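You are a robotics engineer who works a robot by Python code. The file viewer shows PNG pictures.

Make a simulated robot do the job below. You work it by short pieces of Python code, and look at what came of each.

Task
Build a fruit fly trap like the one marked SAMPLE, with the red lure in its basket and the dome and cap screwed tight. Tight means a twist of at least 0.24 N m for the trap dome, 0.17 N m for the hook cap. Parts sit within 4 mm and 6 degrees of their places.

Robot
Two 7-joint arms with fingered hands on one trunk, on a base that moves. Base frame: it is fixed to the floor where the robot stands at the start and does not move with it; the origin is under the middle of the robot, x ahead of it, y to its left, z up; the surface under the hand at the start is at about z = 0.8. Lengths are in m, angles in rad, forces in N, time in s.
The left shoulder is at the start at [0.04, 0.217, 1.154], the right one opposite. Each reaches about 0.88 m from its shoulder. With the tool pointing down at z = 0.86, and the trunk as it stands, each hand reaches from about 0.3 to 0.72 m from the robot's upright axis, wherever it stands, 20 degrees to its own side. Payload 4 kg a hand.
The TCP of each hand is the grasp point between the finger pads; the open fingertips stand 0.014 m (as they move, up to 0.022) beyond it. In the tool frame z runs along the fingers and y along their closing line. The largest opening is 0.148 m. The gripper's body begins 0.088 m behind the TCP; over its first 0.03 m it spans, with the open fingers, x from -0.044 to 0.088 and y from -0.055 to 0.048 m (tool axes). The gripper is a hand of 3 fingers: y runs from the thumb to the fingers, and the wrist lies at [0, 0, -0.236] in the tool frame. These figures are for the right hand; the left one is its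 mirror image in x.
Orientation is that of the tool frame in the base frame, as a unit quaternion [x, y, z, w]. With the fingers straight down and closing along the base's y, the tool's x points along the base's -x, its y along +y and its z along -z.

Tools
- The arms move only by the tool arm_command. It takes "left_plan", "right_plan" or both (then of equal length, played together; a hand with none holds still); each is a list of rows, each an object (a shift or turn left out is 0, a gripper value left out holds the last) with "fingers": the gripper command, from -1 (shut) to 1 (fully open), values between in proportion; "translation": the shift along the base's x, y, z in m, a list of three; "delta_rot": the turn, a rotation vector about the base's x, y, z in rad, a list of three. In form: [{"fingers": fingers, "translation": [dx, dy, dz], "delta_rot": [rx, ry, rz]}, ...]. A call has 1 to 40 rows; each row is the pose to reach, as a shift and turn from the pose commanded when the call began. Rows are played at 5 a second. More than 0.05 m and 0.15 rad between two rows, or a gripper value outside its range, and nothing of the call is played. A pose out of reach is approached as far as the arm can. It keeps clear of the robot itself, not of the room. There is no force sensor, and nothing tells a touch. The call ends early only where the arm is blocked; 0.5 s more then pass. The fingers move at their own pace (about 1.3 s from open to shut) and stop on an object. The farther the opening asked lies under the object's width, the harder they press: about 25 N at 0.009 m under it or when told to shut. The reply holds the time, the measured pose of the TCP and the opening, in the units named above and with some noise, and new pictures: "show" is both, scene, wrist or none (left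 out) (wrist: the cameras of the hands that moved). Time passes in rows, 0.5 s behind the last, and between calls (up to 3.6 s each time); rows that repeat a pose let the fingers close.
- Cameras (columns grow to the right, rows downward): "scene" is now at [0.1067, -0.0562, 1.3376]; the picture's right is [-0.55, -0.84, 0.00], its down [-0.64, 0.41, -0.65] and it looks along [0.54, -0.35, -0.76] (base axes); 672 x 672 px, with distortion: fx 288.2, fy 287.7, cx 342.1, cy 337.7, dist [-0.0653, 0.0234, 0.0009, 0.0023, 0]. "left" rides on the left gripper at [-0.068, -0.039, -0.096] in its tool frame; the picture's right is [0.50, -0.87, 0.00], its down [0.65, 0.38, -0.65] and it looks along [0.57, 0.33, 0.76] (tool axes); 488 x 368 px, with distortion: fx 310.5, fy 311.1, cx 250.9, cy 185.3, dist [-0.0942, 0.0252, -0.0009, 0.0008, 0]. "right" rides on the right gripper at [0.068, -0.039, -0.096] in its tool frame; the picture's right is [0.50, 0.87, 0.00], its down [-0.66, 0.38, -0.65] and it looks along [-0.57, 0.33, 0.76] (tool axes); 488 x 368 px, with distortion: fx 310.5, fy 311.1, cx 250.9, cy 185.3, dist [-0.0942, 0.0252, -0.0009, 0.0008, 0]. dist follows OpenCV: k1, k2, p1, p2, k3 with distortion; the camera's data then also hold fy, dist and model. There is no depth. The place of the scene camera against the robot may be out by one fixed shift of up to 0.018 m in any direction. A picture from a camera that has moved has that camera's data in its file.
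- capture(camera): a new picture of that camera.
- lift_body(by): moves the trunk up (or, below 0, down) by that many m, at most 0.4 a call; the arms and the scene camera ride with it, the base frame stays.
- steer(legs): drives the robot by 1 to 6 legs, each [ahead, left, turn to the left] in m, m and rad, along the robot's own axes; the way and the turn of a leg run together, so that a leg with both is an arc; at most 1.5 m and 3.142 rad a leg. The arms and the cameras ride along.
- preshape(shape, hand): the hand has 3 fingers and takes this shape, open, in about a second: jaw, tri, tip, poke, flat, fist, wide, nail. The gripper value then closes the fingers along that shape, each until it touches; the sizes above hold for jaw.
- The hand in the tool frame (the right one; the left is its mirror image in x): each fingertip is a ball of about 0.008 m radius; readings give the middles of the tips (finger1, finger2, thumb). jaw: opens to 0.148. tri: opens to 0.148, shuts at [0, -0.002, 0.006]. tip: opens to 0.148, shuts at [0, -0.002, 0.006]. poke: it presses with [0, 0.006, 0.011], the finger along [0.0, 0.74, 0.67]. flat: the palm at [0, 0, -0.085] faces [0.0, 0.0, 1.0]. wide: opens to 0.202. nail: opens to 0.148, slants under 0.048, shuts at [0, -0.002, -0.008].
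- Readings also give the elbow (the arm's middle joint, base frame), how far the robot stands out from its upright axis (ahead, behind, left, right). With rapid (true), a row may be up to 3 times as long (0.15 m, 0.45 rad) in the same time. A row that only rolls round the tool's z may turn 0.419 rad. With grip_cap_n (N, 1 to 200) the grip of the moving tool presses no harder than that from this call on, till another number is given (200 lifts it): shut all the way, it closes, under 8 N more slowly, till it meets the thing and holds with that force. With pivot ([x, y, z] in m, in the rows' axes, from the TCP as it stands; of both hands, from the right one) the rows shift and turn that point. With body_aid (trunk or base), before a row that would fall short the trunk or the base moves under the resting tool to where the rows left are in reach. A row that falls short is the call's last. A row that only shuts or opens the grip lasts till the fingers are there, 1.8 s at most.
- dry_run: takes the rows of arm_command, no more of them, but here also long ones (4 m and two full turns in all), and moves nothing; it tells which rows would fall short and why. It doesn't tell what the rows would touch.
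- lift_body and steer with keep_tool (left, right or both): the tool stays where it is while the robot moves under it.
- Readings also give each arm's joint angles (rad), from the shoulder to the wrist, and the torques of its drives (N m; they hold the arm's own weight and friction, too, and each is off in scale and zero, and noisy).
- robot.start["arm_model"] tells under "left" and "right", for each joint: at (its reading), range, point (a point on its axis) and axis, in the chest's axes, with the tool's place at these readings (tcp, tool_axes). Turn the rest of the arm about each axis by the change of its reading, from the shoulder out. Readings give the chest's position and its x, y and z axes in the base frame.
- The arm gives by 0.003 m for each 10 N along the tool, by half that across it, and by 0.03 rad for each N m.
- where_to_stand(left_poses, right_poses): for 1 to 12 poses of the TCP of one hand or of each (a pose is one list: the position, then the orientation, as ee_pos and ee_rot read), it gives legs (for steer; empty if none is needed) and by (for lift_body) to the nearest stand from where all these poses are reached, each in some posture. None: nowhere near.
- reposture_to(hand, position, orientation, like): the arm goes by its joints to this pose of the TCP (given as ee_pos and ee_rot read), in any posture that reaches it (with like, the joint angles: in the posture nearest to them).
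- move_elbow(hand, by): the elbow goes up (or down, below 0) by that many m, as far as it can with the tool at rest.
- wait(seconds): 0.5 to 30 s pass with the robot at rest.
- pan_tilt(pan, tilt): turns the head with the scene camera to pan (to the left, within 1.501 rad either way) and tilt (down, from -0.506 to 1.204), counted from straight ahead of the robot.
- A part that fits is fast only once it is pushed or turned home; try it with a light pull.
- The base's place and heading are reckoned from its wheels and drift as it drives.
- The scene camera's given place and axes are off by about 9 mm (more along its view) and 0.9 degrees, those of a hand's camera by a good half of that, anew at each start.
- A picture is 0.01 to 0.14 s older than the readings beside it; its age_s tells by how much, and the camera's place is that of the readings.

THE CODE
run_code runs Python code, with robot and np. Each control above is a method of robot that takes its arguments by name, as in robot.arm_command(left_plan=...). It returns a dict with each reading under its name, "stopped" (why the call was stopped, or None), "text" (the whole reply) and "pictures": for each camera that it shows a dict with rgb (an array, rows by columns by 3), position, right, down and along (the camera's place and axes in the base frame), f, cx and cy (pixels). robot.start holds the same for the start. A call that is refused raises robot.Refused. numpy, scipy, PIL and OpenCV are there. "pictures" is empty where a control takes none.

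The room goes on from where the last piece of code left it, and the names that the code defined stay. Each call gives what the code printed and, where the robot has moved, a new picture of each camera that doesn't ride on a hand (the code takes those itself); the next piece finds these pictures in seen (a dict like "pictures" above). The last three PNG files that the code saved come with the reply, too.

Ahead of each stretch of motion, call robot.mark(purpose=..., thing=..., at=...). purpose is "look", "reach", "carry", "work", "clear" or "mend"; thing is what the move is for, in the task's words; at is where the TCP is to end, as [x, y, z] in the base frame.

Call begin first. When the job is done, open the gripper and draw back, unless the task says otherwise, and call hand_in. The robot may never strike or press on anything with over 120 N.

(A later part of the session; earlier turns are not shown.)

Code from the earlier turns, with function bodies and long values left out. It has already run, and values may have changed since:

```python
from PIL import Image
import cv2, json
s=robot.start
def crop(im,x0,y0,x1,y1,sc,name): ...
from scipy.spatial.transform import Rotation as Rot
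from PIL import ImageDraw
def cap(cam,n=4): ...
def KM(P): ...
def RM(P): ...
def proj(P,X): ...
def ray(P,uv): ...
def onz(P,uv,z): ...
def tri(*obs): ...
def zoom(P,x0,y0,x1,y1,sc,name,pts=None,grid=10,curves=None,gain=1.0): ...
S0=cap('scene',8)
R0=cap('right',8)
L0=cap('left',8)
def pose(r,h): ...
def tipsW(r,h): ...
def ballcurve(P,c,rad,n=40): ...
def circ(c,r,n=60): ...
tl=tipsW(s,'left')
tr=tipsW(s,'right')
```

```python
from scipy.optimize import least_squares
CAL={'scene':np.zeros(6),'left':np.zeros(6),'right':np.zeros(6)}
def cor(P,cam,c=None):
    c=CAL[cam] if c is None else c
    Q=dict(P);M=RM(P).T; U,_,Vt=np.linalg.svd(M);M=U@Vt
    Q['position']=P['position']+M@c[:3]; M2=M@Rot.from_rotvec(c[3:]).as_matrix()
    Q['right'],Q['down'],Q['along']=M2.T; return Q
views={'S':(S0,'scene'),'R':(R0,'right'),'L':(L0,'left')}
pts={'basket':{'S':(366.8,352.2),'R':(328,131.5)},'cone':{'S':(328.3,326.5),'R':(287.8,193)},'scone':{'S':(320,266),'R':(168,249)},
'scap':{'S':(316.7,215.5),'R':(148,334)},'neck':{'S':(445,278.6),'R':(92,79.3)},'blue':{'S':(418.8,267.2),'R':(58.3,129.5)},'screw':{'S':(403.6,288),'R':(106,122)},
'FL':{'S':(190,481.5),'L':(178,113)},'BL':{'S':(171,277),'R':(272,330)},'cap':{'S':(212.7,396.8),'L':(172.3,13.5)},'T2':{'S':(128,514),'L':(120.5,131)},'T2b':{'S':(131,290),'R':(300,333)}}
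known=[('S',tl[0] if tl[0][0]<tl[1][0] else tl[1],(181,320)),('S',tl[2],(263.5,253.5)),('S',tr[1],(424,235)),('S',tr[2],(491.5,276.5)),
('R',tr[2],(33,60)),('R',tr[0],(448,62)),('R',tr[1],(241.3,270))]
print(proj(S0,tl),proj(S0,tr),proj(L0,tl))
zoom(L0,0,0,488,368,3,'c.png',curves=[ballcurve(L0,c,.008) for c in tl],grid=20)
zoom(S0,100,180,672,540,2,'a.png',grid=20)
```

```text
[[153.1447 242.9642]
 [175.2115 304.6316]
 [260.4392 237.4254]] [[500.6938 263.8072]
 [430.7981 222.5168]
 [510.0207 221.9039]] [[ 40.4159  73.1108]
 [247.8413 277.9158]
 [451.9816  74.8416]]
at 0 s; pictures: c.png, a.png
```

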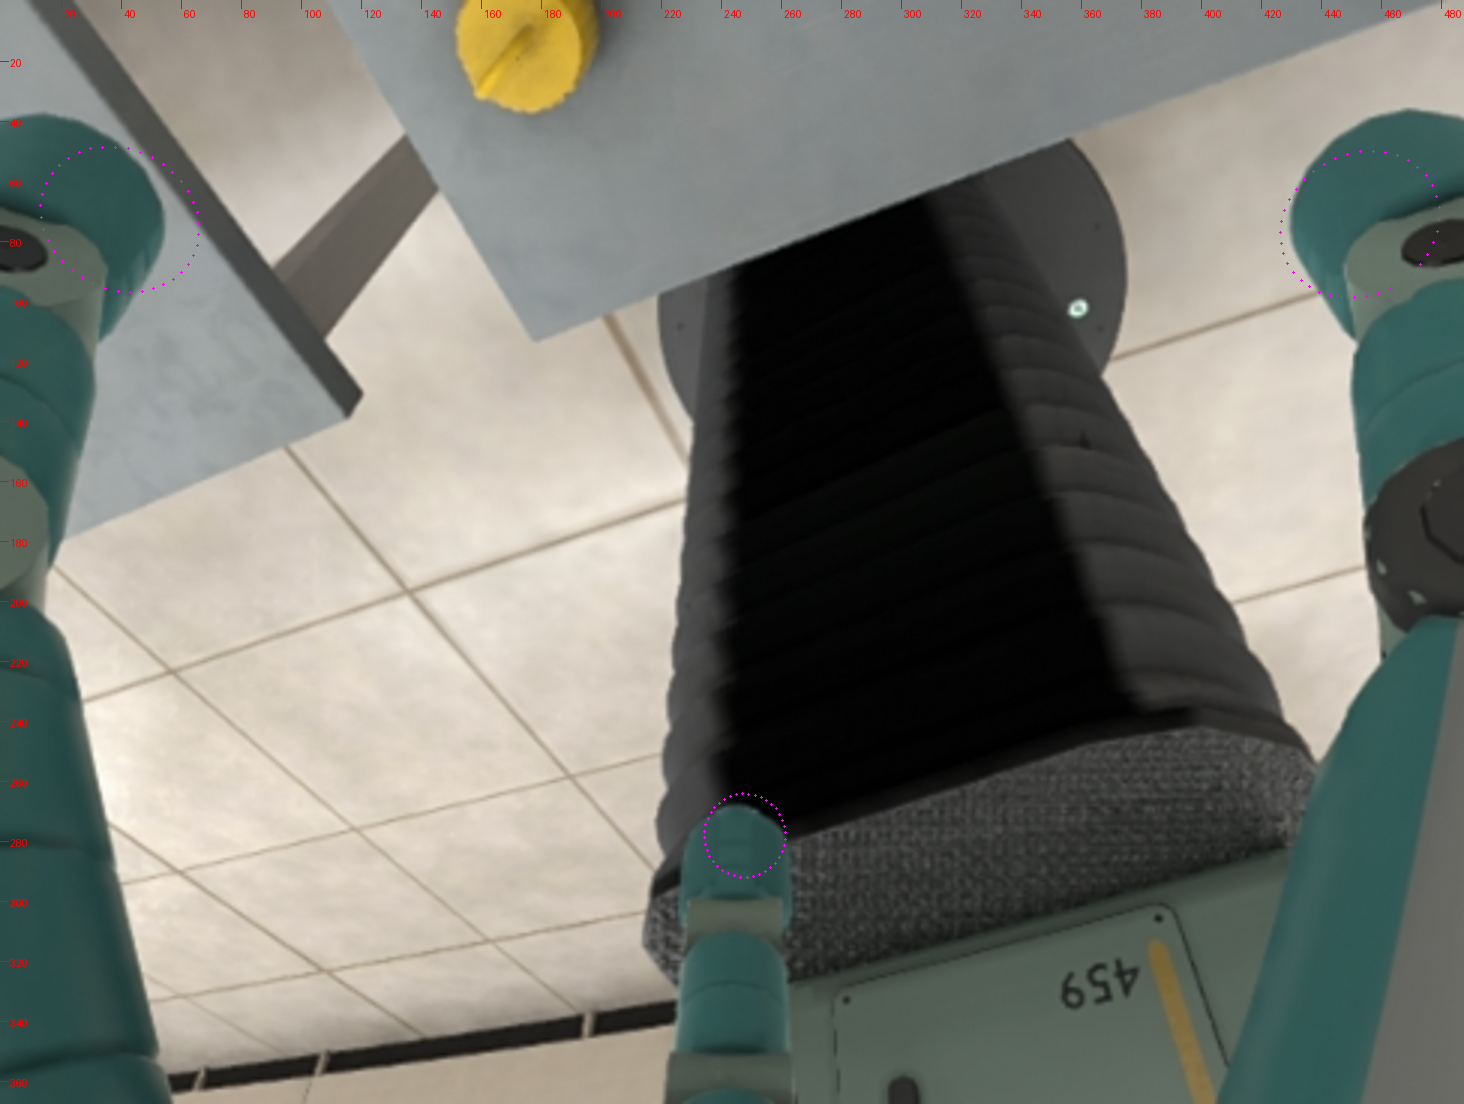

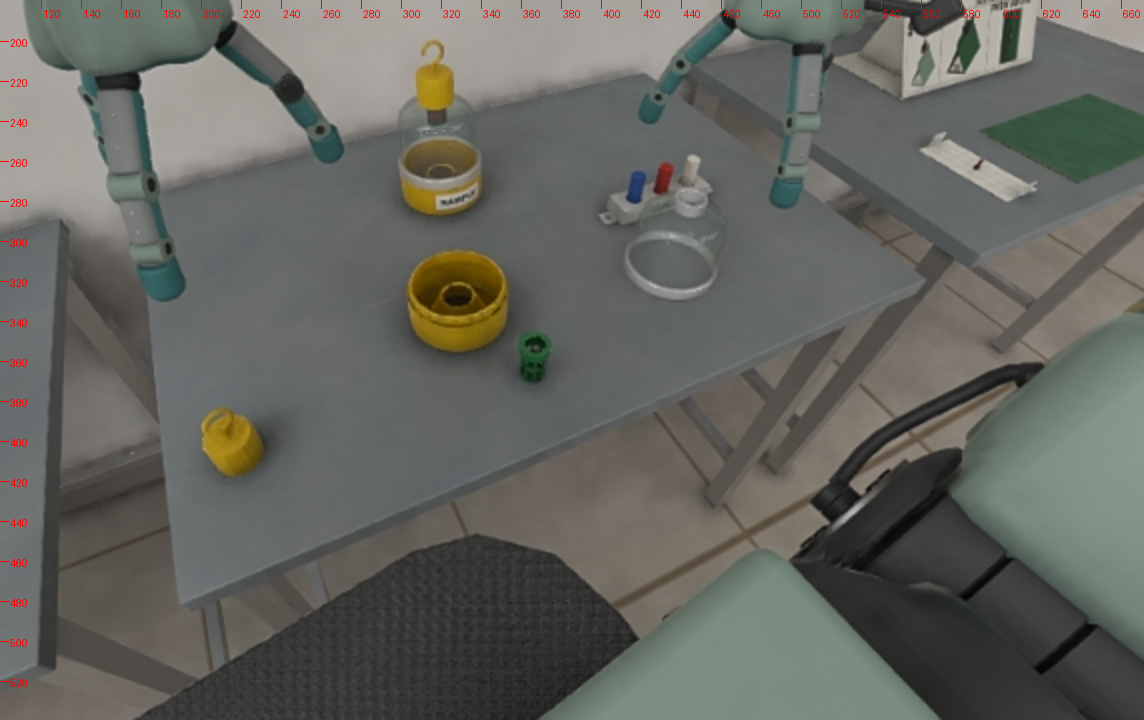

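```python
known=[('S',tl[1],(181,320)),('S',tl[2],(263.5,253.5)),('S',tr[1],(424,235)),('S',tr[0],(491.5,276.5)),
('R',tr[2],(33,61)),('R',tr[0],(447,62)),('R',tr[1],(241.3,270)),('L',tl[0],(20,68)),('L',tl[1],(245.5,284)),('L',tl[2],(464,66))]
pts['T2']={'S':(127.5,511),'L':(120.5,131)}; pts['T2t']={'S':(119,514),'L':(116,139)}; pts.pop('T2b')
pts['BL']={'S':(170.5,276.5),'R':(272,330)}
names=list(pts)
X0=[tri(*[(views[v][0],uv) for v,uv in pts[n].items()])[0] for n in names]
def res(x):
    C={'scene':x[0:6],'right':x[6:12],'left':x[12:18]};V={k:cor(P,c,C[c]) for k,(P,c) in views.items()}
    X=x[19:].reshape(-1,3);r=[]
    for n,p in zip(names,X):
        for v,uv in pts[n].items(): r+=list((proj(V[v],p)[0]-uv)/(0.6 if n not in('BL','scone','T2t','T2') else 1.5))
        if n in('FL','BL'): r.append((p[2]-x[18])/.001)
        if n=='screw': r.append((p[2]-x[18]-.005)/.002)
    for v,p,uv in known: r+=list((proj(V[v],p)[0]-uv)/(1.0 if v=='S' else 2.5))
    r+=list(x[0:3]/.012)+list(x[3:6]/.011)+list(x[6:9]/.004)+list(x[9:12]/.007)+list(x[12:15]/.004)+list(x[15:18]/.007)
    return np.array(r)
o=least_squares(res,np.r_[np.zeros(18),.79,np.ravel(X0)])
print(o.x[:18].reshape(3,6),o.x[18],2*o.cost);print(np.round(o.fun,1))
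for n,p in zip(names,o.x[19:].reshape(-1,3)):print(n,p)
CAL={'scene':o.x[0:6],'right':o.x[6:12],'left':o.x[12:18]};ZT=o.x[18]
Sc=cor(S0,'scene');Rc=cor(R0,'right')
for uv in [(190,481.5),(560,321),(421.5,216),(170.5,276.5)]:print(onz(Sc,uv,ZT))
print('leg foot',onz(Sc,(456,431),0))
```

```text
[[ 0.0029 -0.0104 -0.0181  0.0117  0.0007  0.0026]
 [ 0.0034  0.0022  0.0017 -0.0008  0.0048 -0.0013]
 [ 0.0011 -0.0003  0.0079  0.0025  0.0013  0.0043]] 0.8000435540175446 19.115117273055574
[-0.3 -0.3  0.1 -0.2  0.1  0.1 -0.   0.1  0.1  0.2 -0.   0.1 -0.  -0.1  0.  -0.1 -0.2 -0.3  0.  -0.1  0.   0.1 -0.   0.   0.  -0.2  0.1 -0.  -0.1  0.   0.1
 -0.  -0.1  0.1  0.1  0.4 -0.1  0.4 -0.  -0.1  0.   0.  -0.   0.   0.  -0.   0.  -0.2 -0.   0.2 -0.1  0.9 -0.2 -1.8 -0.1  1.4  0.7  0.2  0.2  0.   0.4 -0.3
 -0.2  0.4  0.5  0.1 -0.3  0.1 -0.2 -0.3  0.5  0.2 -0.9 -1.5  1.1  0.1  0.2  0.9  0.6  0.4 -0.1  0.7 -0.2  0.3 -0.1  2.   0.4  0.2  0.6]
basket [ 0.407  -0.3209  0.851 ]
cone [ 0.5324 -0.2964  0.8371]
scone [ 0.7686 -0.4101  0.8344]
scap [ 0.77   -0.4106  0.9976]
neck [ 0.4476 -0.5879  0.9187]
blue [ 0.5671 -0.6259  0.8667]
screw [ 0.5721 -0.5847  0.8048]
FL [0.3701 0.1022 0.8001]
BL [1.0364 0.0017 0.8   ]
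cap [0.4891 0.007  0.8433]
T2 [0.3889 0.2172 0.7825]
T2t [0.3854 0.2245 0.7966]
[0.3702 0.1022 0.8   ]
[ 0.2301 -0.8637  0.8   ]
[ 0.8942 -0.9687  0.8   ]
[1.0405 0.0015 0.8   ]
leg foot [ 0.2769 -0.8384  0.    ]
at 0 s; pictures: none, as the robot has not moved
```

```python
Lc=cor(L0,'left')
def fitcirc(obs,x0,fix={}):
    # obs: list of (P,[uv...]); params x,y,z,r
    idx=[i for i in range(4) if i not in fix]
    def full(q):
        x=np.array(x0,float);x[idx]=q
        for k,v in fix.items():x[k]=v
        return x
    def f(q):
        x=full(q);r=[]
        for P,uvs in obs:
            c=proj(P,circ(x[:3],x[3],360)); c2=np.roll(c,-1,0);e=c2-c
            for uv in uvs:
                i=np.argmin(np.sum(((c+c2)/2-uv)**2,1)); r.append((e[i,0]*(uv[1]-c[i,1])-e[i,1]*(uv[0]-c[i,0]))/np.linalg.norm(e[i]))
        return np.array(r)
    o=least_squares(f,np.array(x0,float)[idx],diff_step=1e-4,x_scale=1e-3);return full(o.x),np.round(o.fun,1)
def Z(x0,y0,sc,l): return [((u/sc)+x0-.5,(v/sc)+y0-.5) for u,v in l]
print('base rim outer',fitcirc([(Sc,Z(285,190,6,[(265,690),(118,800),(408,800),(265,903),(170,718),(360,718)])),(Rc,Z(110,90,4,[(715,555),(568,450),(873,430),(720,335),(620,530),(820,520)]))],[.532,-.296,.856,.055]))
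print('base bottom',fitcirc([(Sc,Z(285,190,6,[(265,996),(170,972),(360,968)])),(Rc,Z(110,90,4,[(715,237),(620,265),(810,262)]))],[.532,-.296,.8,.055],{2:.8}))
print('neck outer',fitcirc([(Sc,Z(390,245,12,[(655,345),(568,395),(768,420),(680,470)])),(Rc,Z(30,0,7,[(400,412),(285,520),(475,707),(590,600),(530,460),(340,640)]))],[.4476,-.588,.919,.02]))
print('neck inner',fitcirc([(Rc,Z(30,0,7,[(400,452),(328,525),(470,668),(552,597),(505,490),(370,622)]))],[.4476,-.588,.919,.02],{2:.919}))
print('neck bottom outer',fitcirc([(Sc,Z(390,245,12,[(665,527),(600,505),(730,508)])),(Rc,Z(30,0,7,[(440,376),(560,425),(623,550)]))],[.4476,-.588,.9,.02],{0:.4476,1:-.588}))
print('dome bottom outer',fitcirc([(Sc,Z(390,245,12,[(590,1022),(400,965),(290,860),(750,975)])),(Rc,Z(30,0,7,[(1048,330),(980,130),(880,25)]))],[.4476,-.588,.8,.06],{2:.8}))
print('dome ring top inner',fitcirc([(Sc,Z(390,245,12,[(600,955),(400,890),(295,750),(750,912)])),(Rc,Z(30,0,7,[(1005,350),(945,170),(810,20)]))],[.4476,-.588,.81,.06]))
print('basket flange',fitcirc([(Sc,Z(285,190,6,[(495,934),(445,975),(544,970)])),(Rc,Z(110,90,4,[(870,222),(817,180),(932,165),(880,120)]))],[.407,-.321,.851,.016]))
print('basket inner',fitcirc([(Sc,Z(285,190,6,[(495,949),(465,975),(528,972),(495,998)])),(Rc,Z(110,90,4,[(873,202),(840,175),(911,168),(878,141)]))],[.407,-.321,.851,.01]))
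print('basket bottom',fitcirc([(Sc,Z(285,190,6,[(488,1090),(453,1060),(522,1065)])),(Rc,Z(110,90,4,[(845,57),(806,95),(880,72)]))],[.407,-.321,.8,.012],{2:.8}))
print('blue top',fitcirc([(Rc,Z(30,0,7,[(185,868),(143,895),(220,963),(258,930)]))],[.567,-.626,.867,.008],{2:.8667}))
print('red top',onz(Sc,(433,263.3),.8667),'white',onz(Sc,(446.3,258.8),.8667))
print('rack top',tri((Sc,(404,277.5)),(Rc,(88,135.7))),tri((Sc,(412.5,285)),(Rc,(104,106))))
print('cap top',fitcirc([(Sc,Z(190,375,16,[(340,525),(562,320),(450,190),(185,430),(490,465)])),(Lc,Z(140,0,12,[(143,130),(440,455),(645,230),(600,50),(300,415),(580,390)]))],[.489,.007,.843,.025]))
print('cap bottom',fitcirc([(Sc,Z(190,375,16,[(430,692),(680,480),(600,625)])),(Lc,Z(140,0,12,[(720,130),(685,250)]))],[.489,.007,.8,.025],{2:.8}))
for nm,uv in (('sample hook top',(316,199.3)),):
    d=ray(Sc,uv);t=np.linalg.norm(np.array([.77,-.4106])-Sc['position'][:2])/np.linalg.norm(d[:2]);print(nm,Sc['position']+t*d)
for nm,l,l2,z,r in (('s cap bottom',[(195,268),(150,252),(243,250)],[(175,848),(125,858),(232,872)],.96,.025),('s ring bottom',[(205,508),(110,475),(310,470)],[(210,578),(120,598),(330,625)],.85,.06),('s ring top',[(205,474),(115,450),(305,448)],[(210,610),(120,630),(320,660)],.86,.06),('s basket bottom',[(200,319)],[(195,790)],.9,.011)):
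    print(nm,fitcirc([(Sc,Z(285,190,6,l)),(Rc,Z(110,90,4,l2))],[.77,-.4106,z,r],{0:.7693,1:-.4104,3:r}))
```

```text
base rim outer (array([ 0.5315, -0.2957,  0.8586,  0.0583]), array([ 0.1, -0.2,  0.6,  1.1, -0.3, -0.2,  0.6,  0.2, -0.3, -0.7, -0.2, -0. ]))
base bottom (array([ 0.5323, -0.2941,  0.8   ,  0.0606]), array([ 0.1, -0. ,  0.7, -0.3,  0.1, -0.2]))
neck outer (array([ 0.4471, -0.587 ,  0.9203,  0.0207]), array([-0.1, -0.3,  0.1,  0.4, -0.4, -0. ,  0.3, -0.5,  0.6, -0. ]))
neck inner (array([ 0.4478, -0.5873,  0.919 ,  0.0152]), array([-0. , -0. ,  0.1, -0.1,  0.1, -0. ]))
neck bottom outer (array([ 0.4476, -0.588 ,  0.9039,  0.0199]), array([ 0.3, -0.2,  0.2, -0.4, -0.2,  0.5]))
dome bottom outer (array([ 0.4483, -0.5863,  0.8   ,  0.0603]), array([ 1.2,  0.1, -0.5,  1.5,  0.4, -0.2, -1. ]))
dome ring top inner (array([ 0.4483, -0.5886,  0.8143,  0.0576]), array([ 0.4, -0.3, -0.1,  0.2,  0.3, -0.5,  0. ]))
basket flange (array([ 0.4073, -0.3211,  0.8536,  0.0187]), array([-0.4, -0.2,  0.1,  0.4, -0. , -0.1,  0.1]))
basket inner (array([ 0.4067, -0.3211,  0.8537,  0.0115]), array([-0.4, -0.2,  0.5,  0.5,  0.2,  0.1, -0.1, -0.3]))
basket bottom (array([ 0.4066, -0.3214,  0.8   ,  0.014 ]), array([ 1. , -0.2,  0.3, -0.3,  0.1, -0.3]))
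blue top (array([ 0.5685, -0.6259,  0.8667,  0.0102]), array([-0.2,  0.1, -0.1,  0.1]))
red top [ 0.5591 -0.6756  0.8667] white [ 0.5543 -0.7271  0.8667]
rack top (array([ 0.5917, -0.599 ,  0.8255]), [array([-0. , -0.1]), array([ 0.1, -0.2])]) (array([ 0.5378, -0.5881,  0.8308]), [array([1.3, 1.8]), array([-1.1,  4.7])])
cap top (array([0.4875, 0.007 , 0.8462, 0.0243]), array([-0.1,  0.2,  0.2, -0.7,  0.5,  0.3,  0.3, -0.4, -0.1, -0.1,  0. ]))
cap bottom (array([0.4876, 0.006 , 0.8   , 0.0248]), array([-0.1,  0.2, -0.4, -0.3,  0.3]))
sample hook top [ 0.7696 -0.4114  1.0413]
s cap bottom (array([ 0.7693, -0.4104,  0.9569,  0.025 ]), array([ 0.1, -0.2, -0.6,  0.4, -0.3,  0. ]))
s ring bottom (array([ 0.7693, -0.4104,  0.8476,  0.06  ]), array([-0.2, -0.4, -0.6,  0.3,  0.7, -0.2]))
s ring top (array([ 0.7693, -0.4104,  0.867 ,  0.06  ]), array([-0.3, -0.4,  0.3,  1.2, -0.2, -0.9]))
s basket bottom (array([ 0.7693, -0.4104,  0.9096,  0.011 ]), array([-0.,  0.]))
at 0 s; pictures: none, as the robot has not moved
```

```python
print('belly',tri((Sc,(338,446)),(Lc,(400,243))), tri((Sc,(377,455)),(Lc,(432,247))))
for uv in [(308,67),(340,165),(375,235),(243,88),(240,250)]:
    print(uv,onz(Lc,uv,.8))
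q=[0,1,0,0]
print(robot.where_to_stand(left_poses=[[.4876,.006,.835]+q,[.532,-.295,1.05]+q],right_poses=[[.559,-.676,.86]+q,[.532,-.295,1.06]+q,[.448,-.587,.87]+q,[.407,-.321,.85]+q])['text'])
# dome profile overlay
def prof(c,zr): return [circ([c[0],c[1],z],r,90) for z,r in zr]
zoom(Sc,390,245,480,340,12,'b.png',curves=[proj(Sc,c) for c in prof((.4478,-.5873),[(.87,.058),(.885,.054)])])
zoom(Rc,30,0,190,150,7,'a.png',curves=[proj(Rc,c) for c in prof((.4478,-.5873),[(.87,.058),(.885,.054)])])
zoom(Rc,110,200,220,368,6,'c.png',curves=[proj(Rc,c) for c in prof((.7693,-.4104),[(.918,.058),(.933,.054)])])
```

```text
belly (array([ 0.2059, -0.1181,  1.032 ]), [array([-0.2,  0.1]), array([ 0.3, -0. ])]) (array([ 0.1741, -0.1492,  1.0291]), [array([-0.6,  0.4]), array([ 0.8, -0.1])])
(308, 67) [ 0.334 -0.102  0.8  ]
(340, 165) [ 0.1452 -0.0814  0.8   ]
(375, 235) [-0.0785 -0.0843  0.8   ]
(243, 88) [ 0.3532 -0.0061  0.8   ]
(240, 250) [0.0291 0.1978 0.8   ]
legs: [[0.075, -0.375, 0.0]]
by: 0.1
at 0 s; pictures: scene, b.png, a.png, c.png
```

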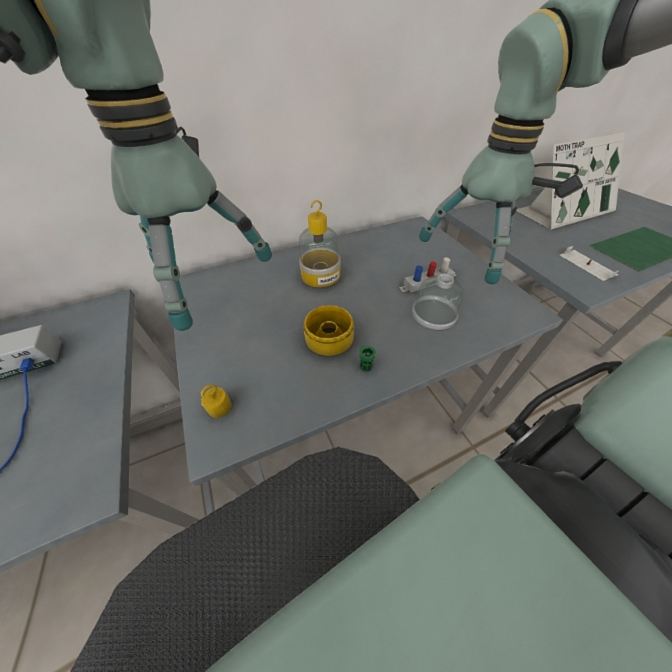

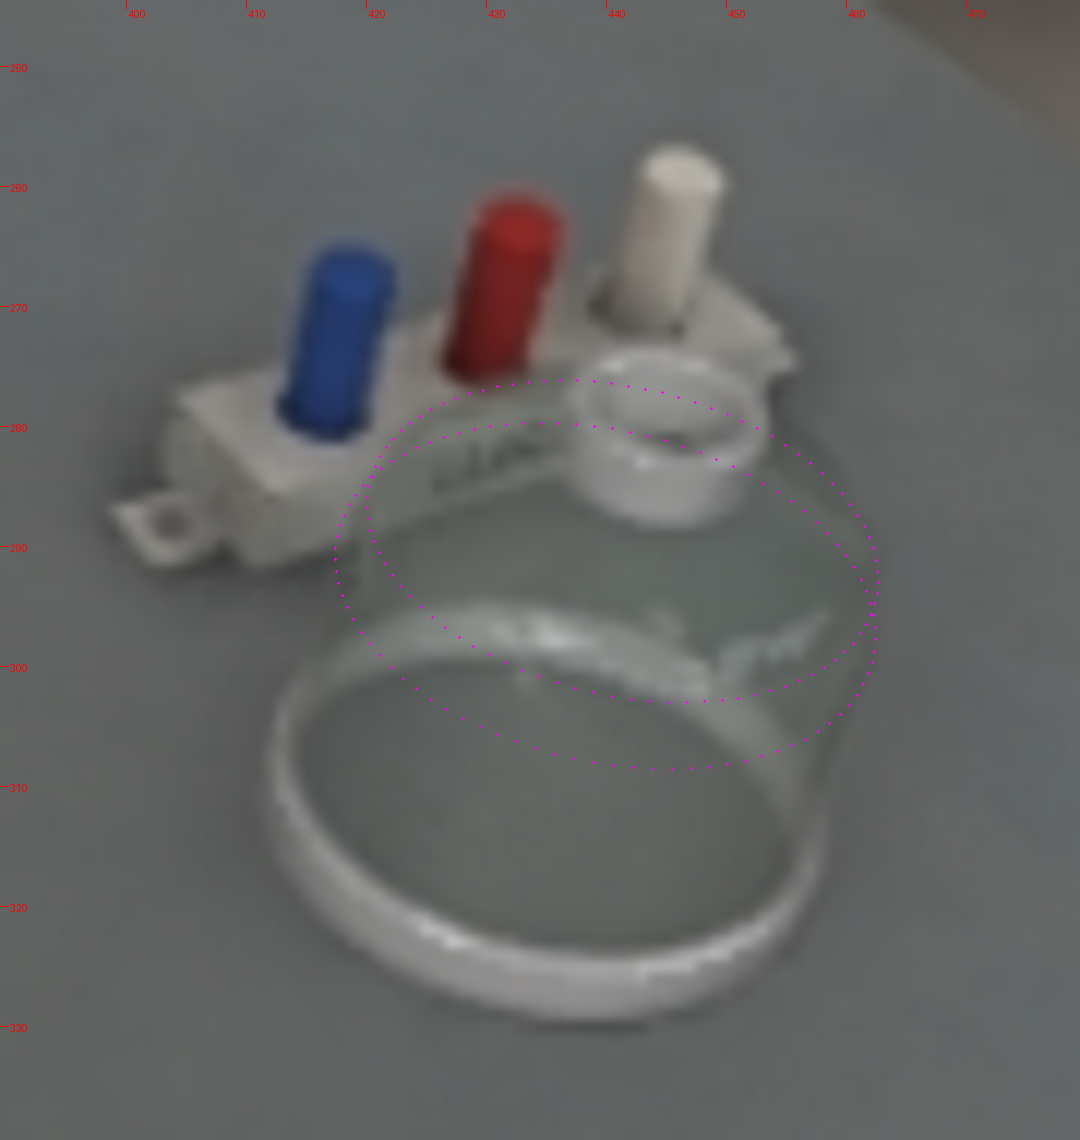

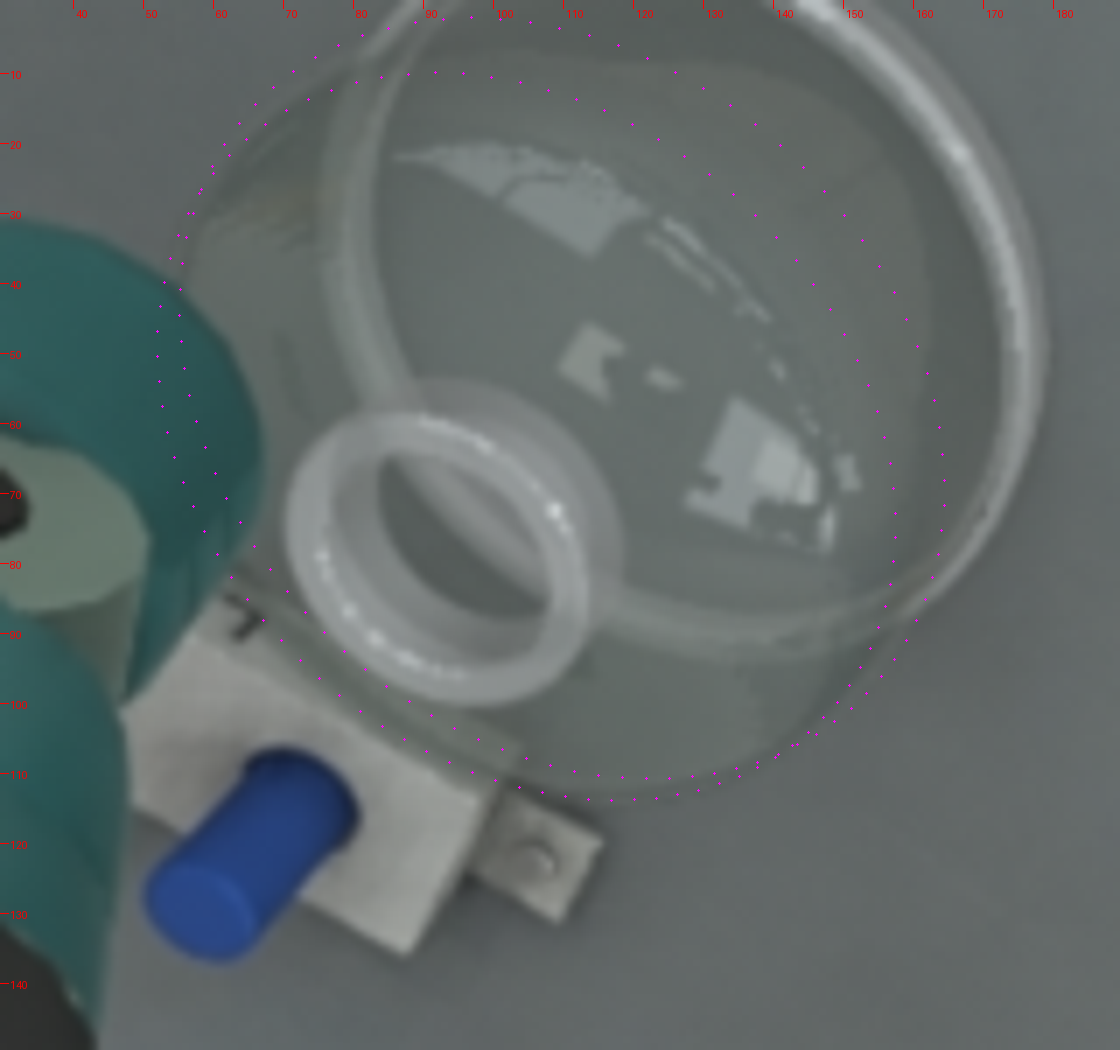

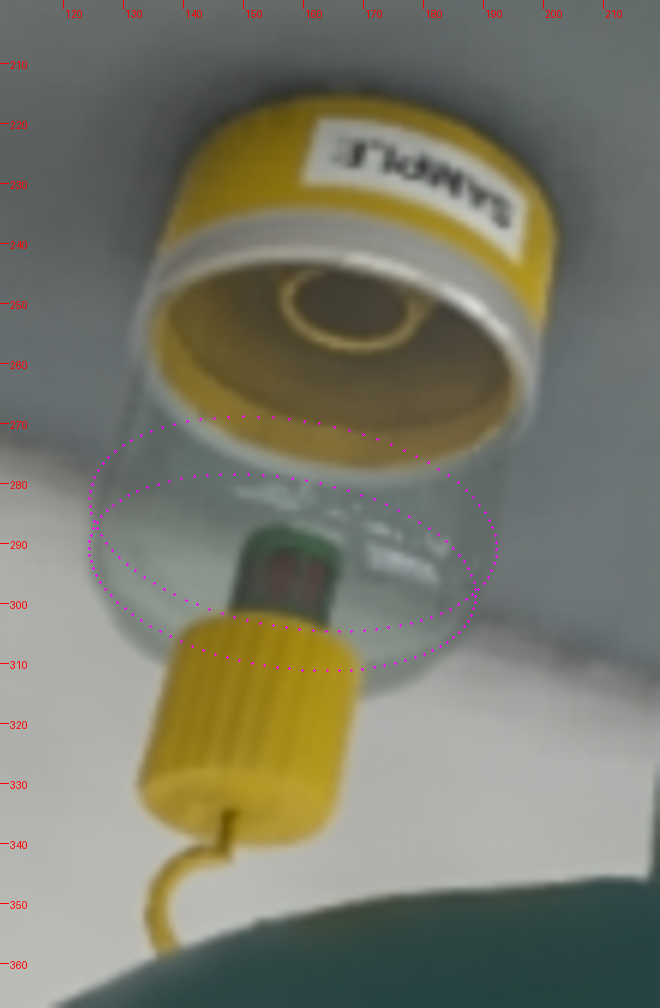

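```python
robot.mark(purpose='reach',thing='trap dome',at=[0.448,-0.587,0.868])
r=robot.steer(legs=[[0.025,-0.285,0.0]],keep_tool='both')
print(r['text'])
r=robot.pan_tilt(pan=-0.05,tilt=0.8)
print(r['text'])
S1=cap('scene',8);R1=cap('right',8);L1=cap('left',8);r1=r
zoom(R1,0,0,488,368,2,'a.png',grid=20);zoom(L1,0,0,488,368,2,'b.png',grid=20)
```

```text
time: 6.4
left_ee_pos: [0.449, -0.0721, 1.1482]
left_ee_rot: [0.001, 1.0, 0.001, -0.002]
left_gripper_width: 0.1478
left_shape: jaw
left_fingertips: [[-0.0715, 0.0409, 0.0064], [0.0707, 0.041, 0.0062], [-0.0001, -0.0816, 0.0053]]
left_joint angles: [2.227, 0.754, -1.726, 1.838, -1.782, 2.152, -1.227]
left_joint torques: [13.16, -3.24, 5.34, -2.74, 0.11, -0.03, 0.05]
left_elbow: [0.2958, 0.1579, 1.3255]
right_ee_pos: [0.344, -0.4836, 1.1026]
right_ee_rot: [0.002, 1.0, 0.0, -0.001]
right_gripper_width: 0.1477
right_shape: jaw
right_fingertips: [[0.0712, 0.0413, 0.006], [-0.0716, 0.0411, 0.0061], [-0.0001, -0.0818, 0.006]]
right_joint angles: [-0.319, 2.557, 0.675, 2.281, -1.108, 1.293, 2.222]
right_joint torques: [8.77, 5.22, 3.06, -2.72, -0.03, 0.12, -0.17]
right_elbow: [0.1843, -0.6894, 1.4468]
trunk travel left (down, up): [-0.325, 0.18]
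robot x, y, heading: [0.0259, -0.2901, 0.001]
stands out: [0.517, 0.276, 0.515, 0.48]
chest position: [0.0285, -0.2879, 1.1542]
chest axes: [[1.0, -0.0025, -0.0036], [0.0025, 1.0, 0.0], [0.0036, 0.0, 1.0]]
head pan, tilt: [-0.576, 0.86]
time: 7.8
left_ee_pos: [0.4487, -0.0719, 1.1482]
left_ee_rot: [0.001, 1.0, 0.001, -0.002]
left_gripper_width: 0.1478
left_shape: jaw
left_fingertips: [[-0.0715, 0.0409, 0.0064], [0.0707, 0.041, 0.0062], [-0.0001, -0.0816, 0.0053]]
left_joint angles: [2.227, 0.754, -1.726, 1.84, -1.782, 2.152, -1.225]
left_joint torques: [13.37, -4.59, 5.46, -3.17, -0.01, 0.02, -0.01]
left_elbow: [0.2958, 0.1579, 1.3255]
right_ee_pos: [0.344, -0.4834, 1.1028]
right_ee_rot: [0.002, 1.0, 0.001, -0.001]
right_gripper_width: 0.1477
right_shape: jaw
right_fingertips: [[0.0712, 0.0413, 0.006], [-0.0716, 0.0411, 0.0061], [-0.0001, -0.0818, 0.006]]
right_joint angles: [-0.319, 2.557, 0.675, 2.281, -1.108, 1.293, 2.222]
right_joint torques: [8.12, 5.87, 2.92, -2.9, -0.02, 0.13, -0.15]
right_elbow: [0.1882, -0.6877, 1.4483]
trunk travel left (down, up): [-0.325, 0.18]
robot x, y, heading: [0.0259, -0.29, 0.001]
stands out: [0.517, 0.276, 0.515, 0.48]
chest position: [0.0284, -0.2877, 1.1542]
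chest axes: [[1.0, -0.0025, -0.0035], [0.0025, 1.0, -0.0001], [0.0035, 0.0001, 1.0]]
head pan, tilt: [-0.051, 0.799]
at 8 s; pictures: scene, a.png, b.png
```

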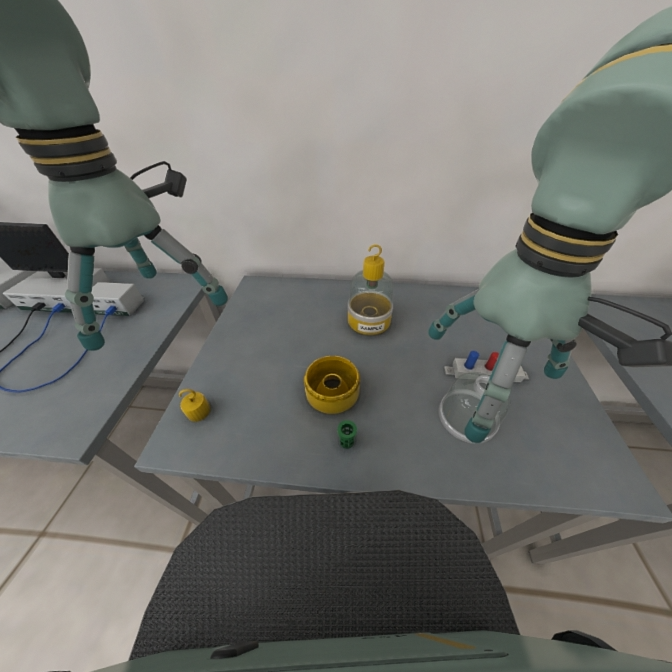

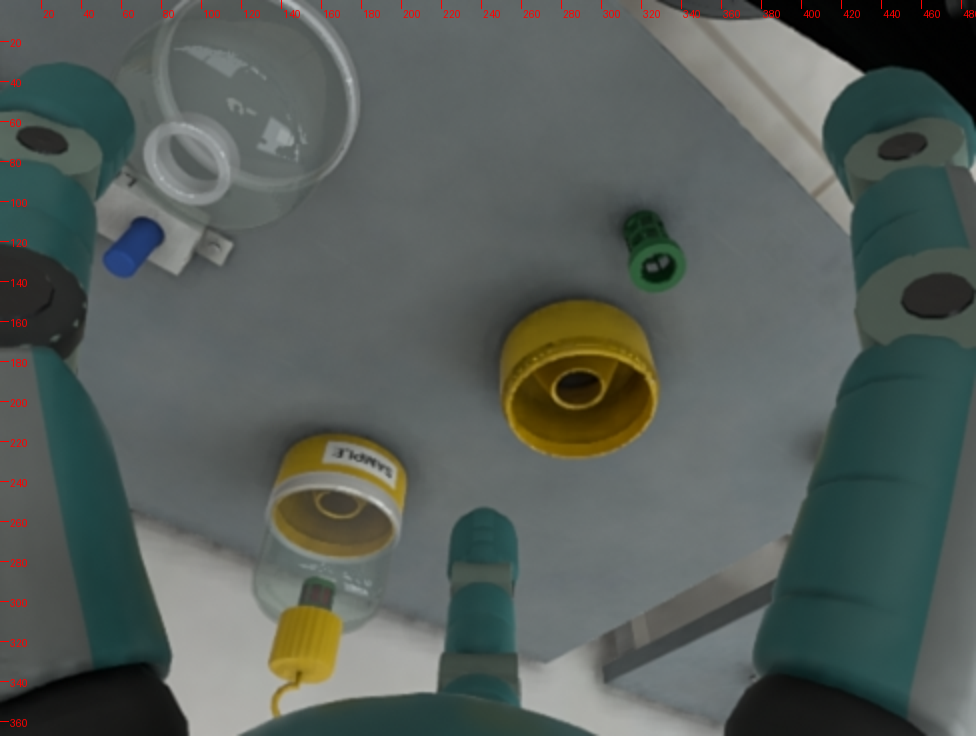

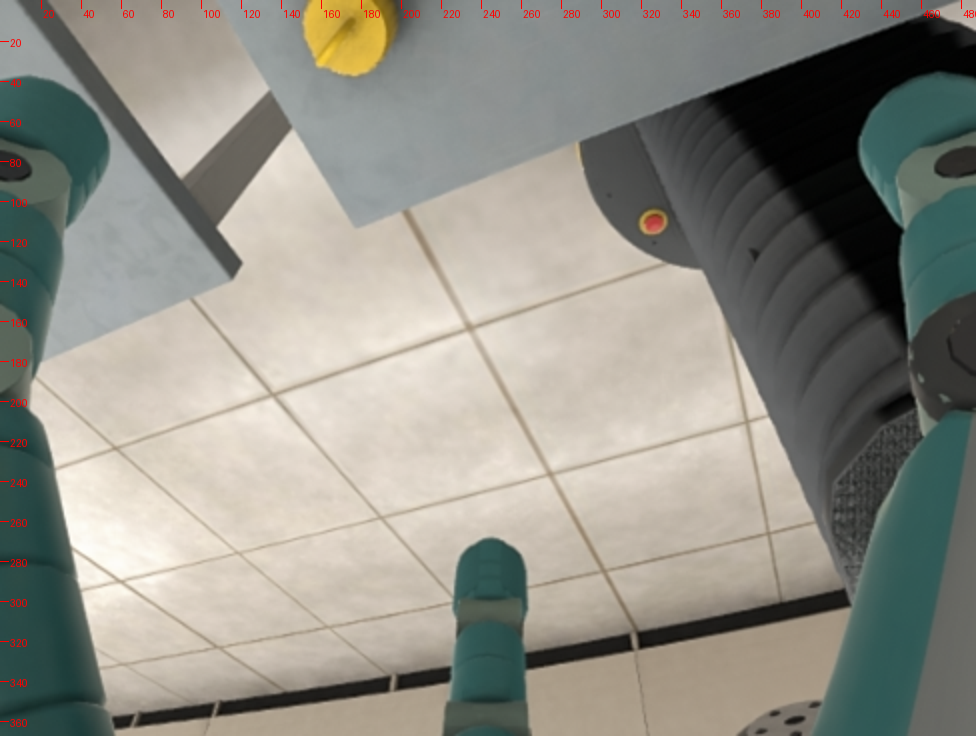

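```python
R00=np.diag([-1.,1,-1])
CMD={'right':dict(p=np.array(r['right_ee_pos']),psi=0.,f=1.),'left':dict(p=np.array(r['left_ee_pos']),psi=0.,f=1.)}
def ease(n,a=0.2):
    t=(np.arange(n)+.5)/n; v=np.minimum(1,np.minimum(t,1-t)/a); return np.cumsum(v)/v.sum()
def curve(P,u):
    P=np.array(P,float)
    from scipy.special import comb
    n=len(P)-1; return sum(comb(n,i)*np.outer((1-u)**(n-i)*u**i,P[i]) for i in range(n+1))
def path(h,ctrl,psi=None,f=None,n=10,a=0.2,fwin=(0,1),pwin=(0,1)):
    c=CMD[h];u=ease(n,a);pp=curve([c['p']]+list(ctrl),u)
    psi=c['psi'] if psi is None else psi; f=c['f'] if f is None else f
    w=lambda W:np.clip((u-W[0])/(W[1]-W[0]),0,1)
    return [(p,c['psi']+(psi-c['psi'])*a_,c['f']+(f-c['f'])*b_) for p,a_,b_ in zip(pp,w(pwin),w(fwin))]
def rows(h,W):
    c=CMD[h];return [dict(fingers=float(f),translation=[float(x) for x in np.array(p)-c['p']],delta_rot=[0.,0.,float(ps-c['psi'])]) for p,ps,f in W]
def steps(h,W):
    c=CMD[h];P=np.array([c['p']]+[w[0] for w in W]);A=np.array([c['psi']]+[w[1] for w in W]);return np.linalg.norm(np.diff(P,axis=0),axis=1).max(),np.abs(np.diff(A)).max()
def yawof(R,near):
    M=R@R00.T;a=np.arctan2(M[1,0]-M[0,1],M[0,0]+M[1,1]);return a+2*np.pi*np.round((near-a)/2/np.pi)
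def rep(r,hs=('right','left')):
    print('t',r['time'],'stopped',r['stopped'],'base',r['robot x, y, heading'],'chest',r['chest position'])
    for h in hs:
        p,R=pose(r,h);c=CMD[h]
        print(h,'p',p,'err mm',np.round((p-c['p'])*1e3,1),'psi %.3f err %.3f'%(yawof(R,c['psi']),yawof(R,c['psi'])-c['psi']),'z',R[:,2],'w',r[h+'_gripper_width'])
        print('   q',r[h+'_joint angles'],'tau',r[h+'_joint torques'],'elbow',r[h+'_elbow']);print('   tips',r[h+'_fingertips'])
LOG=[]
def go(right=None,left=None,dry=False,**kw):
    global r
    a={}
    if right: a['right_plan']=rows('right',right)
    if left: a['left_plan']=rows('left',left)
    if dry:
        for h,W in (('right',right),('left',left)):
            if W: print(h,steps(h,W))
        print(robot.dry_run(**a)['text']);return
    r=robot.arm_command(**a,**kw)
    for h,W in (('right',right),('left',left)):
        if W: CMD[h]=dict(p=np.array(W[-1][0],float),psi=W[-1][1],f=W[-1][2])
    LOG.append((r,{h:dict(CMD[h]) for h in CMD}))
    rep(r,[h for h,W in (('right',right),('left',left)) if W])
    extra=[l for l in r['text'].split('\n') if l.split(':')[0] not in r]
    if extra: print(extra)
    return r
WR=path('right',[[.40,-.56,1.09],[.448,-.589,1.05],[.448,-.589,.99]],psi=3.5,n=28,a=.15)
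WL=path('left',[[.4876,.004,1.10]],psi=2.55,n=28,a=.15)
go(WR,WL,dry=True)
W2=[(np.array([.448,-.589,.99]),1.75,1),(np.array([.448,-.589,.99]),3.5,1),(np.array([.448,-.589,.868]),3.9,1),(np.array([.448,-.589,.95]),4.1,1),(np.array([.532,-.297,.95]),4.8,1),(np.array([.532,-.297,.92]),4.8,1),(np.array([.532,-.297,.92]),2.8,1),(np.array([.532,-.297,.92]),0.8,1),(np.array([.532,-.297,.92]),-.8,1)]
go(W2,dry=True)
```

```text
right (np.float64(0.011097674918628415), np.float64(0.14700000000000024))
left (np.float64(0.004114555460800155), np.float64(0.10710000000000042))
every row is in reach
left fingertips at the last pose, as now bent (base frame): [[0.404, 0.009, 1.095], [0.522, -0.07, 1.095], [0.532, 0.071, 1.095]]
right fingertips at the last pose, as now bent (base frame): [[0.527, -0.602, 0.985], [0.394, -0.652, 0.985], [0.418, -0.512, 0.985]]
right (np.float64(0.30384206423732707), np.float64(2.0))
right hand would fall short: row 5, 6, 7, 8, 9 (row 5: joint 1, 2 at its end (1 is at the shoulder); short by 0.154 m and 0.349 rad; another posture of the arm reaches the last pose; with body_aid the robot looks for a place from which the rows are in reach)
right fingertips at the last pose, as now bent (base frame): [[0.511, -0.217, 0.915], [0.609, -0.319, 0.915], [0.472, -0.353, 0.915]]
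at 8 s; pictures: scene
```

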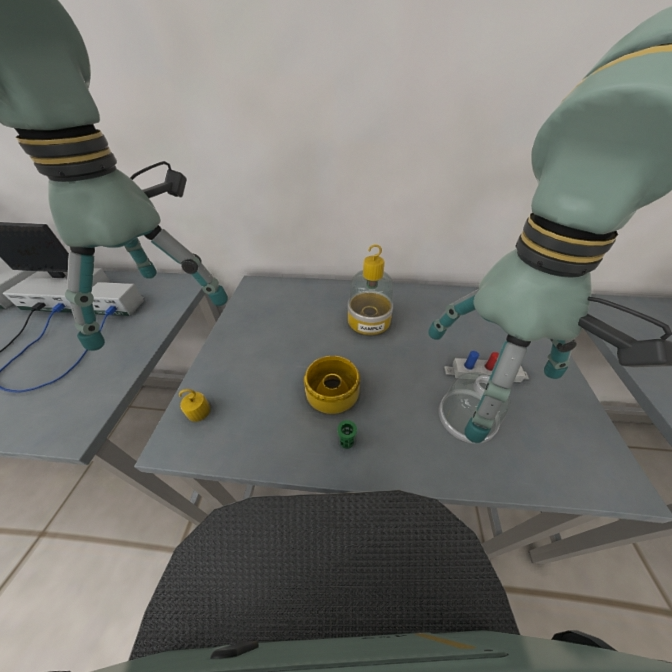

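```python
AM=s['arm_model']
def fk(h,q,full=False):
    m=AM[h];R=np.eye(3);t=np.zeros(3);pts=[];axs=[]
    for i in range(7):
        p=np.array(m['point'][i]);a=np.array(m['axis'][i]);a=a/np.linalg.norm(a)
        pts.append(R@p+t);axs.append(R@a)
        Ri=Rot.from_rotvec(a*(q[i]-m['at'][i])).as_matrix();t=t+R@(p-Ri@p);R=R@Ri
    C=np.array(r['chest axes']).T;c=np.array(r['chest position'])
    P=c+C@(R@np.array(m['tcp'])+t);T=C@R@np.array(m['tool_axes']).T
    if full: return P,T,c+np.array(pts)@C.T,np.array(axs)@C.T
    return P,T
def RZ(psi): return Rot.from_rotvec([0,0,psi]).as_matrix()@R00
def ik(h,p,psi,q0,ez):
    lo,hi=np.array(AM[h]['range']).T
    def f(q):
        P,T,J,_=fk(h,q,True);return np.r_[(P-p)*100,Rot.from_matrix(T@RZ(psi).T).as_rotvec()*20,(J[3][2]-ez)*5]
    o=least_squares(f,np.clip(q0,lo+.01,hi-.01),bounds=(lo,hi));return o.x,o.cost,fk(h,o.x,True)[2][3]
print(fk('right',r['right_joint angles'])[0],fk('left',r['left_joint angles'])[0])
for nm,p,psi in (('hover',[.448,-.589,1.05],3.3),('dome',[.448,-.589,.868],3.9),('trap',[.532,-.297,.92],4.8),('top',[.532,-.297,1.04],3),('lure',[.559,-.676,.862],2),('basket',[.407,-.321,.86],2)):
    for ez in (1.1,1.2,1.3):
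        q,c,e=ik('right',np.array(p),psi,[1.6,.7,-1.6,1.4,-1.7,2,-2 if psi>3 else -.5],ez);print(nm,ez,np.round(q,2),round(c,3),e)
q0=np.array(r['right_joint angles'])
for ez in (1.15,1.25,1.33):
    q1,c,e=ik('right',np.array([.448,-.589,1.05]),3.3,[1.6,.7,-1.6,1.4,-1.7,2,-2],ez)
    for u in np.linspace(0,1,7):
        P,T,J,_=fk('right',q0+(q1-q0)*u,True);print(ez,round(u,2),P,T[:,2],J[3])
```

```text
[ 0.3394 -0.4808  1.1052] [ 0.4429 -0.0705  1.1501]
hover 1.1 [ 1.48  0.94 -0.98  1.96 -2.71  2.86 -1.99] 0.032 [ 0.2987 -0.7831  1.1506]
hover 1.2 [ 1.74  1.   -1.36  1.96 -2.23  2.37 -1.62] 0.0 [ 0.2794 -0.7948  1.2   ]
hover 1.3 [ 2.3   0.95 -2.13  1.96 -1.73  1.78 -1.41] 0.0 [ 0.2481 -0.7837  1.3   ]
dome 1.1 [ 1.27  1.04 -1.35  2.03 -2.36  1.95 -1.99] 0.0 [ 0.2669 -0.8018  1.1   ]
dome 1.2 [ 1.84  0.99 -2.12  2.03 -1.99  1.44 -1.74] 0.0 [ 0.2825 -0.7925  1.2   ]
dome 1.3 [ 2.12  0.81 -2.57  2.03 -1.73  1.06 -1.63] 0.01 [ 0.3005 -0.7563  1.272 ]
trap 1.1 [ 1.39  0.2  -1.3   1.52 -2.57  2.25 -2.77] 0.0 [ 0.423  -0.5482  1.1   ]
trap 1.2 [ 1.71  0.21 -1.78  1.52 -1.93  1.67 -2.46] 0.0 [ 0.4242 -0.551   1.2   ]
trap 1.3 [ 2.03  0.05 -2.32  1.52 -1.26  1.13 -2.44] 0.0 [ 0.4005 -0.4969  1.3   ]
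top 1.1 [ 1.53  0.14 -1.1   1.45 -2.86  2.75 -1.35] 0.039 [ 0.4293 -0.5277  1.1555]
top 1.2 [ 1.67  0.19 -1.33  1.45 -2.36  2.33 -1.01] 0.0 [ 0.4251 -0.5439  1.2   ]
top 1.3 [ 2.    0.18 -1.86  1.45 -1.65  1.73 -0.79] 0.0 [ 0.3983 -0.5411  1.3   ]
lure 1.1 [ 1.31  0.93 -1.32  1.43 -2.35  1.92 -0.57] 0.0 [ 0.2987 -0.7776  1.1   ]
lure 1.2 [ 1.81  0.87 -2.19  1.43 -1.73  1.38 -0.36] 0.0 [ 0.3148 -0.7651  1.2   ]
lure 1.3 [ 1.98  0.74 -2.57  1.43 -1.39  1.12 -0.36] 0.037 [ 0.3299 -0.7372  1.2455]
basket 1.1 [ 1.41  0.35 -1.59  2.05 -2.35  1.91  0.65] 0.0 [ 0.4124 -0.6003  1.1   ]
basket 1.2 [ 1.73  0.29 -1.97  2.05 -2.    1.41  0.9 ] 0.0 [ 0.4191 -0.5798  1.2   ]
basket 1.3 [ 2.03  0.08 -2.36  2.05 -1.62  0.84  1.04] 0.0 [ 0.4004 -0.5113  1.3   ]
1.15 0.0 [ 0.3394 -0.4808  1.1052] [ 0.0019 -0.0005 -1.    ] [ 0.1843 -0.6874  1.4476]
1.15 0.17 [ 0.3482 -0.6072  1.1404] [ 0.14   -0.0346 -0.9896] [ 0.0956 -0.769   1.4043]
1.15 0.33 [ 0.3311 -0.6977  1.1253] [ 0.1731 -0.0024 -0.9849] [ 0.047  -0.8291  1.3196]
1.15 0.5 [ 0.3299 -0.7328  1.0771] [ 0.1416  0.0809 -0.9866] [ 0.0547 -0.8619  1.2231]
1.15 0.67 [ 0.3586 -0.7149  1.0339] [ 0.0734  0.1489 -0.9862] [ 0.1154 -0.8646  1.1483]
1.15 0.83 [ 0.4048 -0.6606  1.0233] [ 0.0065  0.1304 -0.9915] [ 0.2074 -0.8372  1.1212]
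1.15 1.0 [ 0.448 -0.589  1.05 ] [ 0.  0. -1.] [ 0.2987 -0.783   1.1509]
1.25 0.0 [ 0.3394 -0.4808  1.1052] [ 0.0019 -0.0005 -1.    ] [ 0.1843 -0.6874  1.4476]
1.25 0.17 [ 0.3471 -0.6026  1.1419] [ 0.1707  0.0673 -0.983 ] [ 0.0737 -0.7687  1.4065]
1.25 0.33 [ 0.3329 -0.6765  1.1198] [ 0.2446  0.2117 -0.9463] [ 0.017  -0.8289  1.3139]
1.25 0.5 [ 0.343  -0.685   1.0676] [ 0.2229  0.3745 -0.9001] [ 0.0333 -0.862   1.2159]
1.25 0.67 [ 0.3773 -0.6458  1.029 ] [ 0.1144  0.445  -0.8882] [ 0.108  -0.8656  1.1599]
1.25 0.83 [ 0.415  -0.6004  1.0219] [ 0.0035  0.3251 -0.9457] [ 0.2001 -0.8416  1.1728]
1.25 1.0 [ 0.448 -0.589  1.05 ] [-0. -0. -1.] [ 0.2625 -0.7949  1.25  ]
1.33 0.0 [ 0.3394 -0.4808  1.1052] [ 0.0019 -0.0005 -1.    ] [ 0.1843 -0.6874  1.4476]
1.33 0.17 [ 0.347  -0.6056  1.1401] [ 0.1972  0.1398 -0.9704] [ 0.0589 -0.7754  1.3993]
1.33 0.33 [ 0.3389 -0.6651  1.1077] [ 0.2916  0.3617 -0.8856] [ 0.006  -0.8375  1.2908]
1.33 0.5 [ 0.3615 -0.6431  1.0536] [ 0.2425  0.5672 -0.7871] [ 0.0442 -0.8661  1.1904]
1.33 0.67 [ 0.3961 -0.5792  1.0224] [ 0.0774  0.6166 -0.7835] [ 0.1385 -0.8606  1.1592]
1.33 0.83 [ 0.4227 -0.5438  1.0162] [-0.0434  0.4166 -0.9081] [ 0.2233 -0.8262  1.2157]
1.33 1.0 [ 0.448 -0.589  1.05 ] [-0. -0. -1.] [ 0.2408 -0.7712  1.33  ]
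at 8 s; pictures: none, as the robot has not moved
```

```python
q1,c,e=ik('right',np.array([.448,-.589,1.05]),3.7,[1.6,.7,-1.6,1.4,-1.7,2,-2],1.24);print(q1)
robot.mark(purpose='reach',thing='trap dome',at=[0.448,-0.589,0.868])
r=robot.reposture_to(hand='right',position=[.448,-.589,1.05],orientation=[float(x) for x in Rot.from_matrix(RZ(3.7)).as_quat()],like=[float(x) for x in q1])
CMD['right']=dict(p=np.array([.448,-.589,1.05]),psi=3.7,f=1.)
rep(r);r2=r
S2=cap('scene',8);R2=cap('right',8)
zoom(R2,0,0,488,368,2,'a.png',grid=20)
```

```text
[ 1.9776  1.0112 -1.6811  1.9587 -2.0024  2.1083 -1.8979]
t 13.9 stopped None base [0.0259, -0.2901, 0.001] chest [0.029, -0.2882, 1.1519]
right p [ 0.4483 -0.5891  1.0501] err mm [ 0.3 -0.1  0.1] psi 3.697 err -0.003 z [-0.0036  0.0052 -1.    ] w 0.1477
   q [1.974, 1.014, -1.651, 1.97, -2.007, 2.136, -1.895] tau [13.36, -2.82, 5.79, -0.24, 0.04, 0.18, -0.1] elbow [0.2662, -0.8006, 1.2357]
   tips [[0.0712, 0.0413, 0.006], [-0.0716, 0.0411, 0.0061], [-0.0001, -0.0818, 0.006]]
left p [ 0.4487 -0.0725  1.1484] err mm [ 0.  -0.6  0.2] psi -0.002 err -0.002 z [-0.004  0.002 -1.   ] w 0.1478
   q [2.238, 0.752, -1.735, 1.836, -1.775, 2.15, -1.229] tau [13.26, -3.46, 5.47, -3.71, -0.01, -0.02, 0.06] elbow [0.2924, 0.1559, 1.3242]
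   tips [[-0.0715, 0.0409, 0.0064], [0.0707, 0.041, 0.0062], [-0.0001, -0.0816, 0.0053]]
at 14 s; pictures: scene, a.png
```

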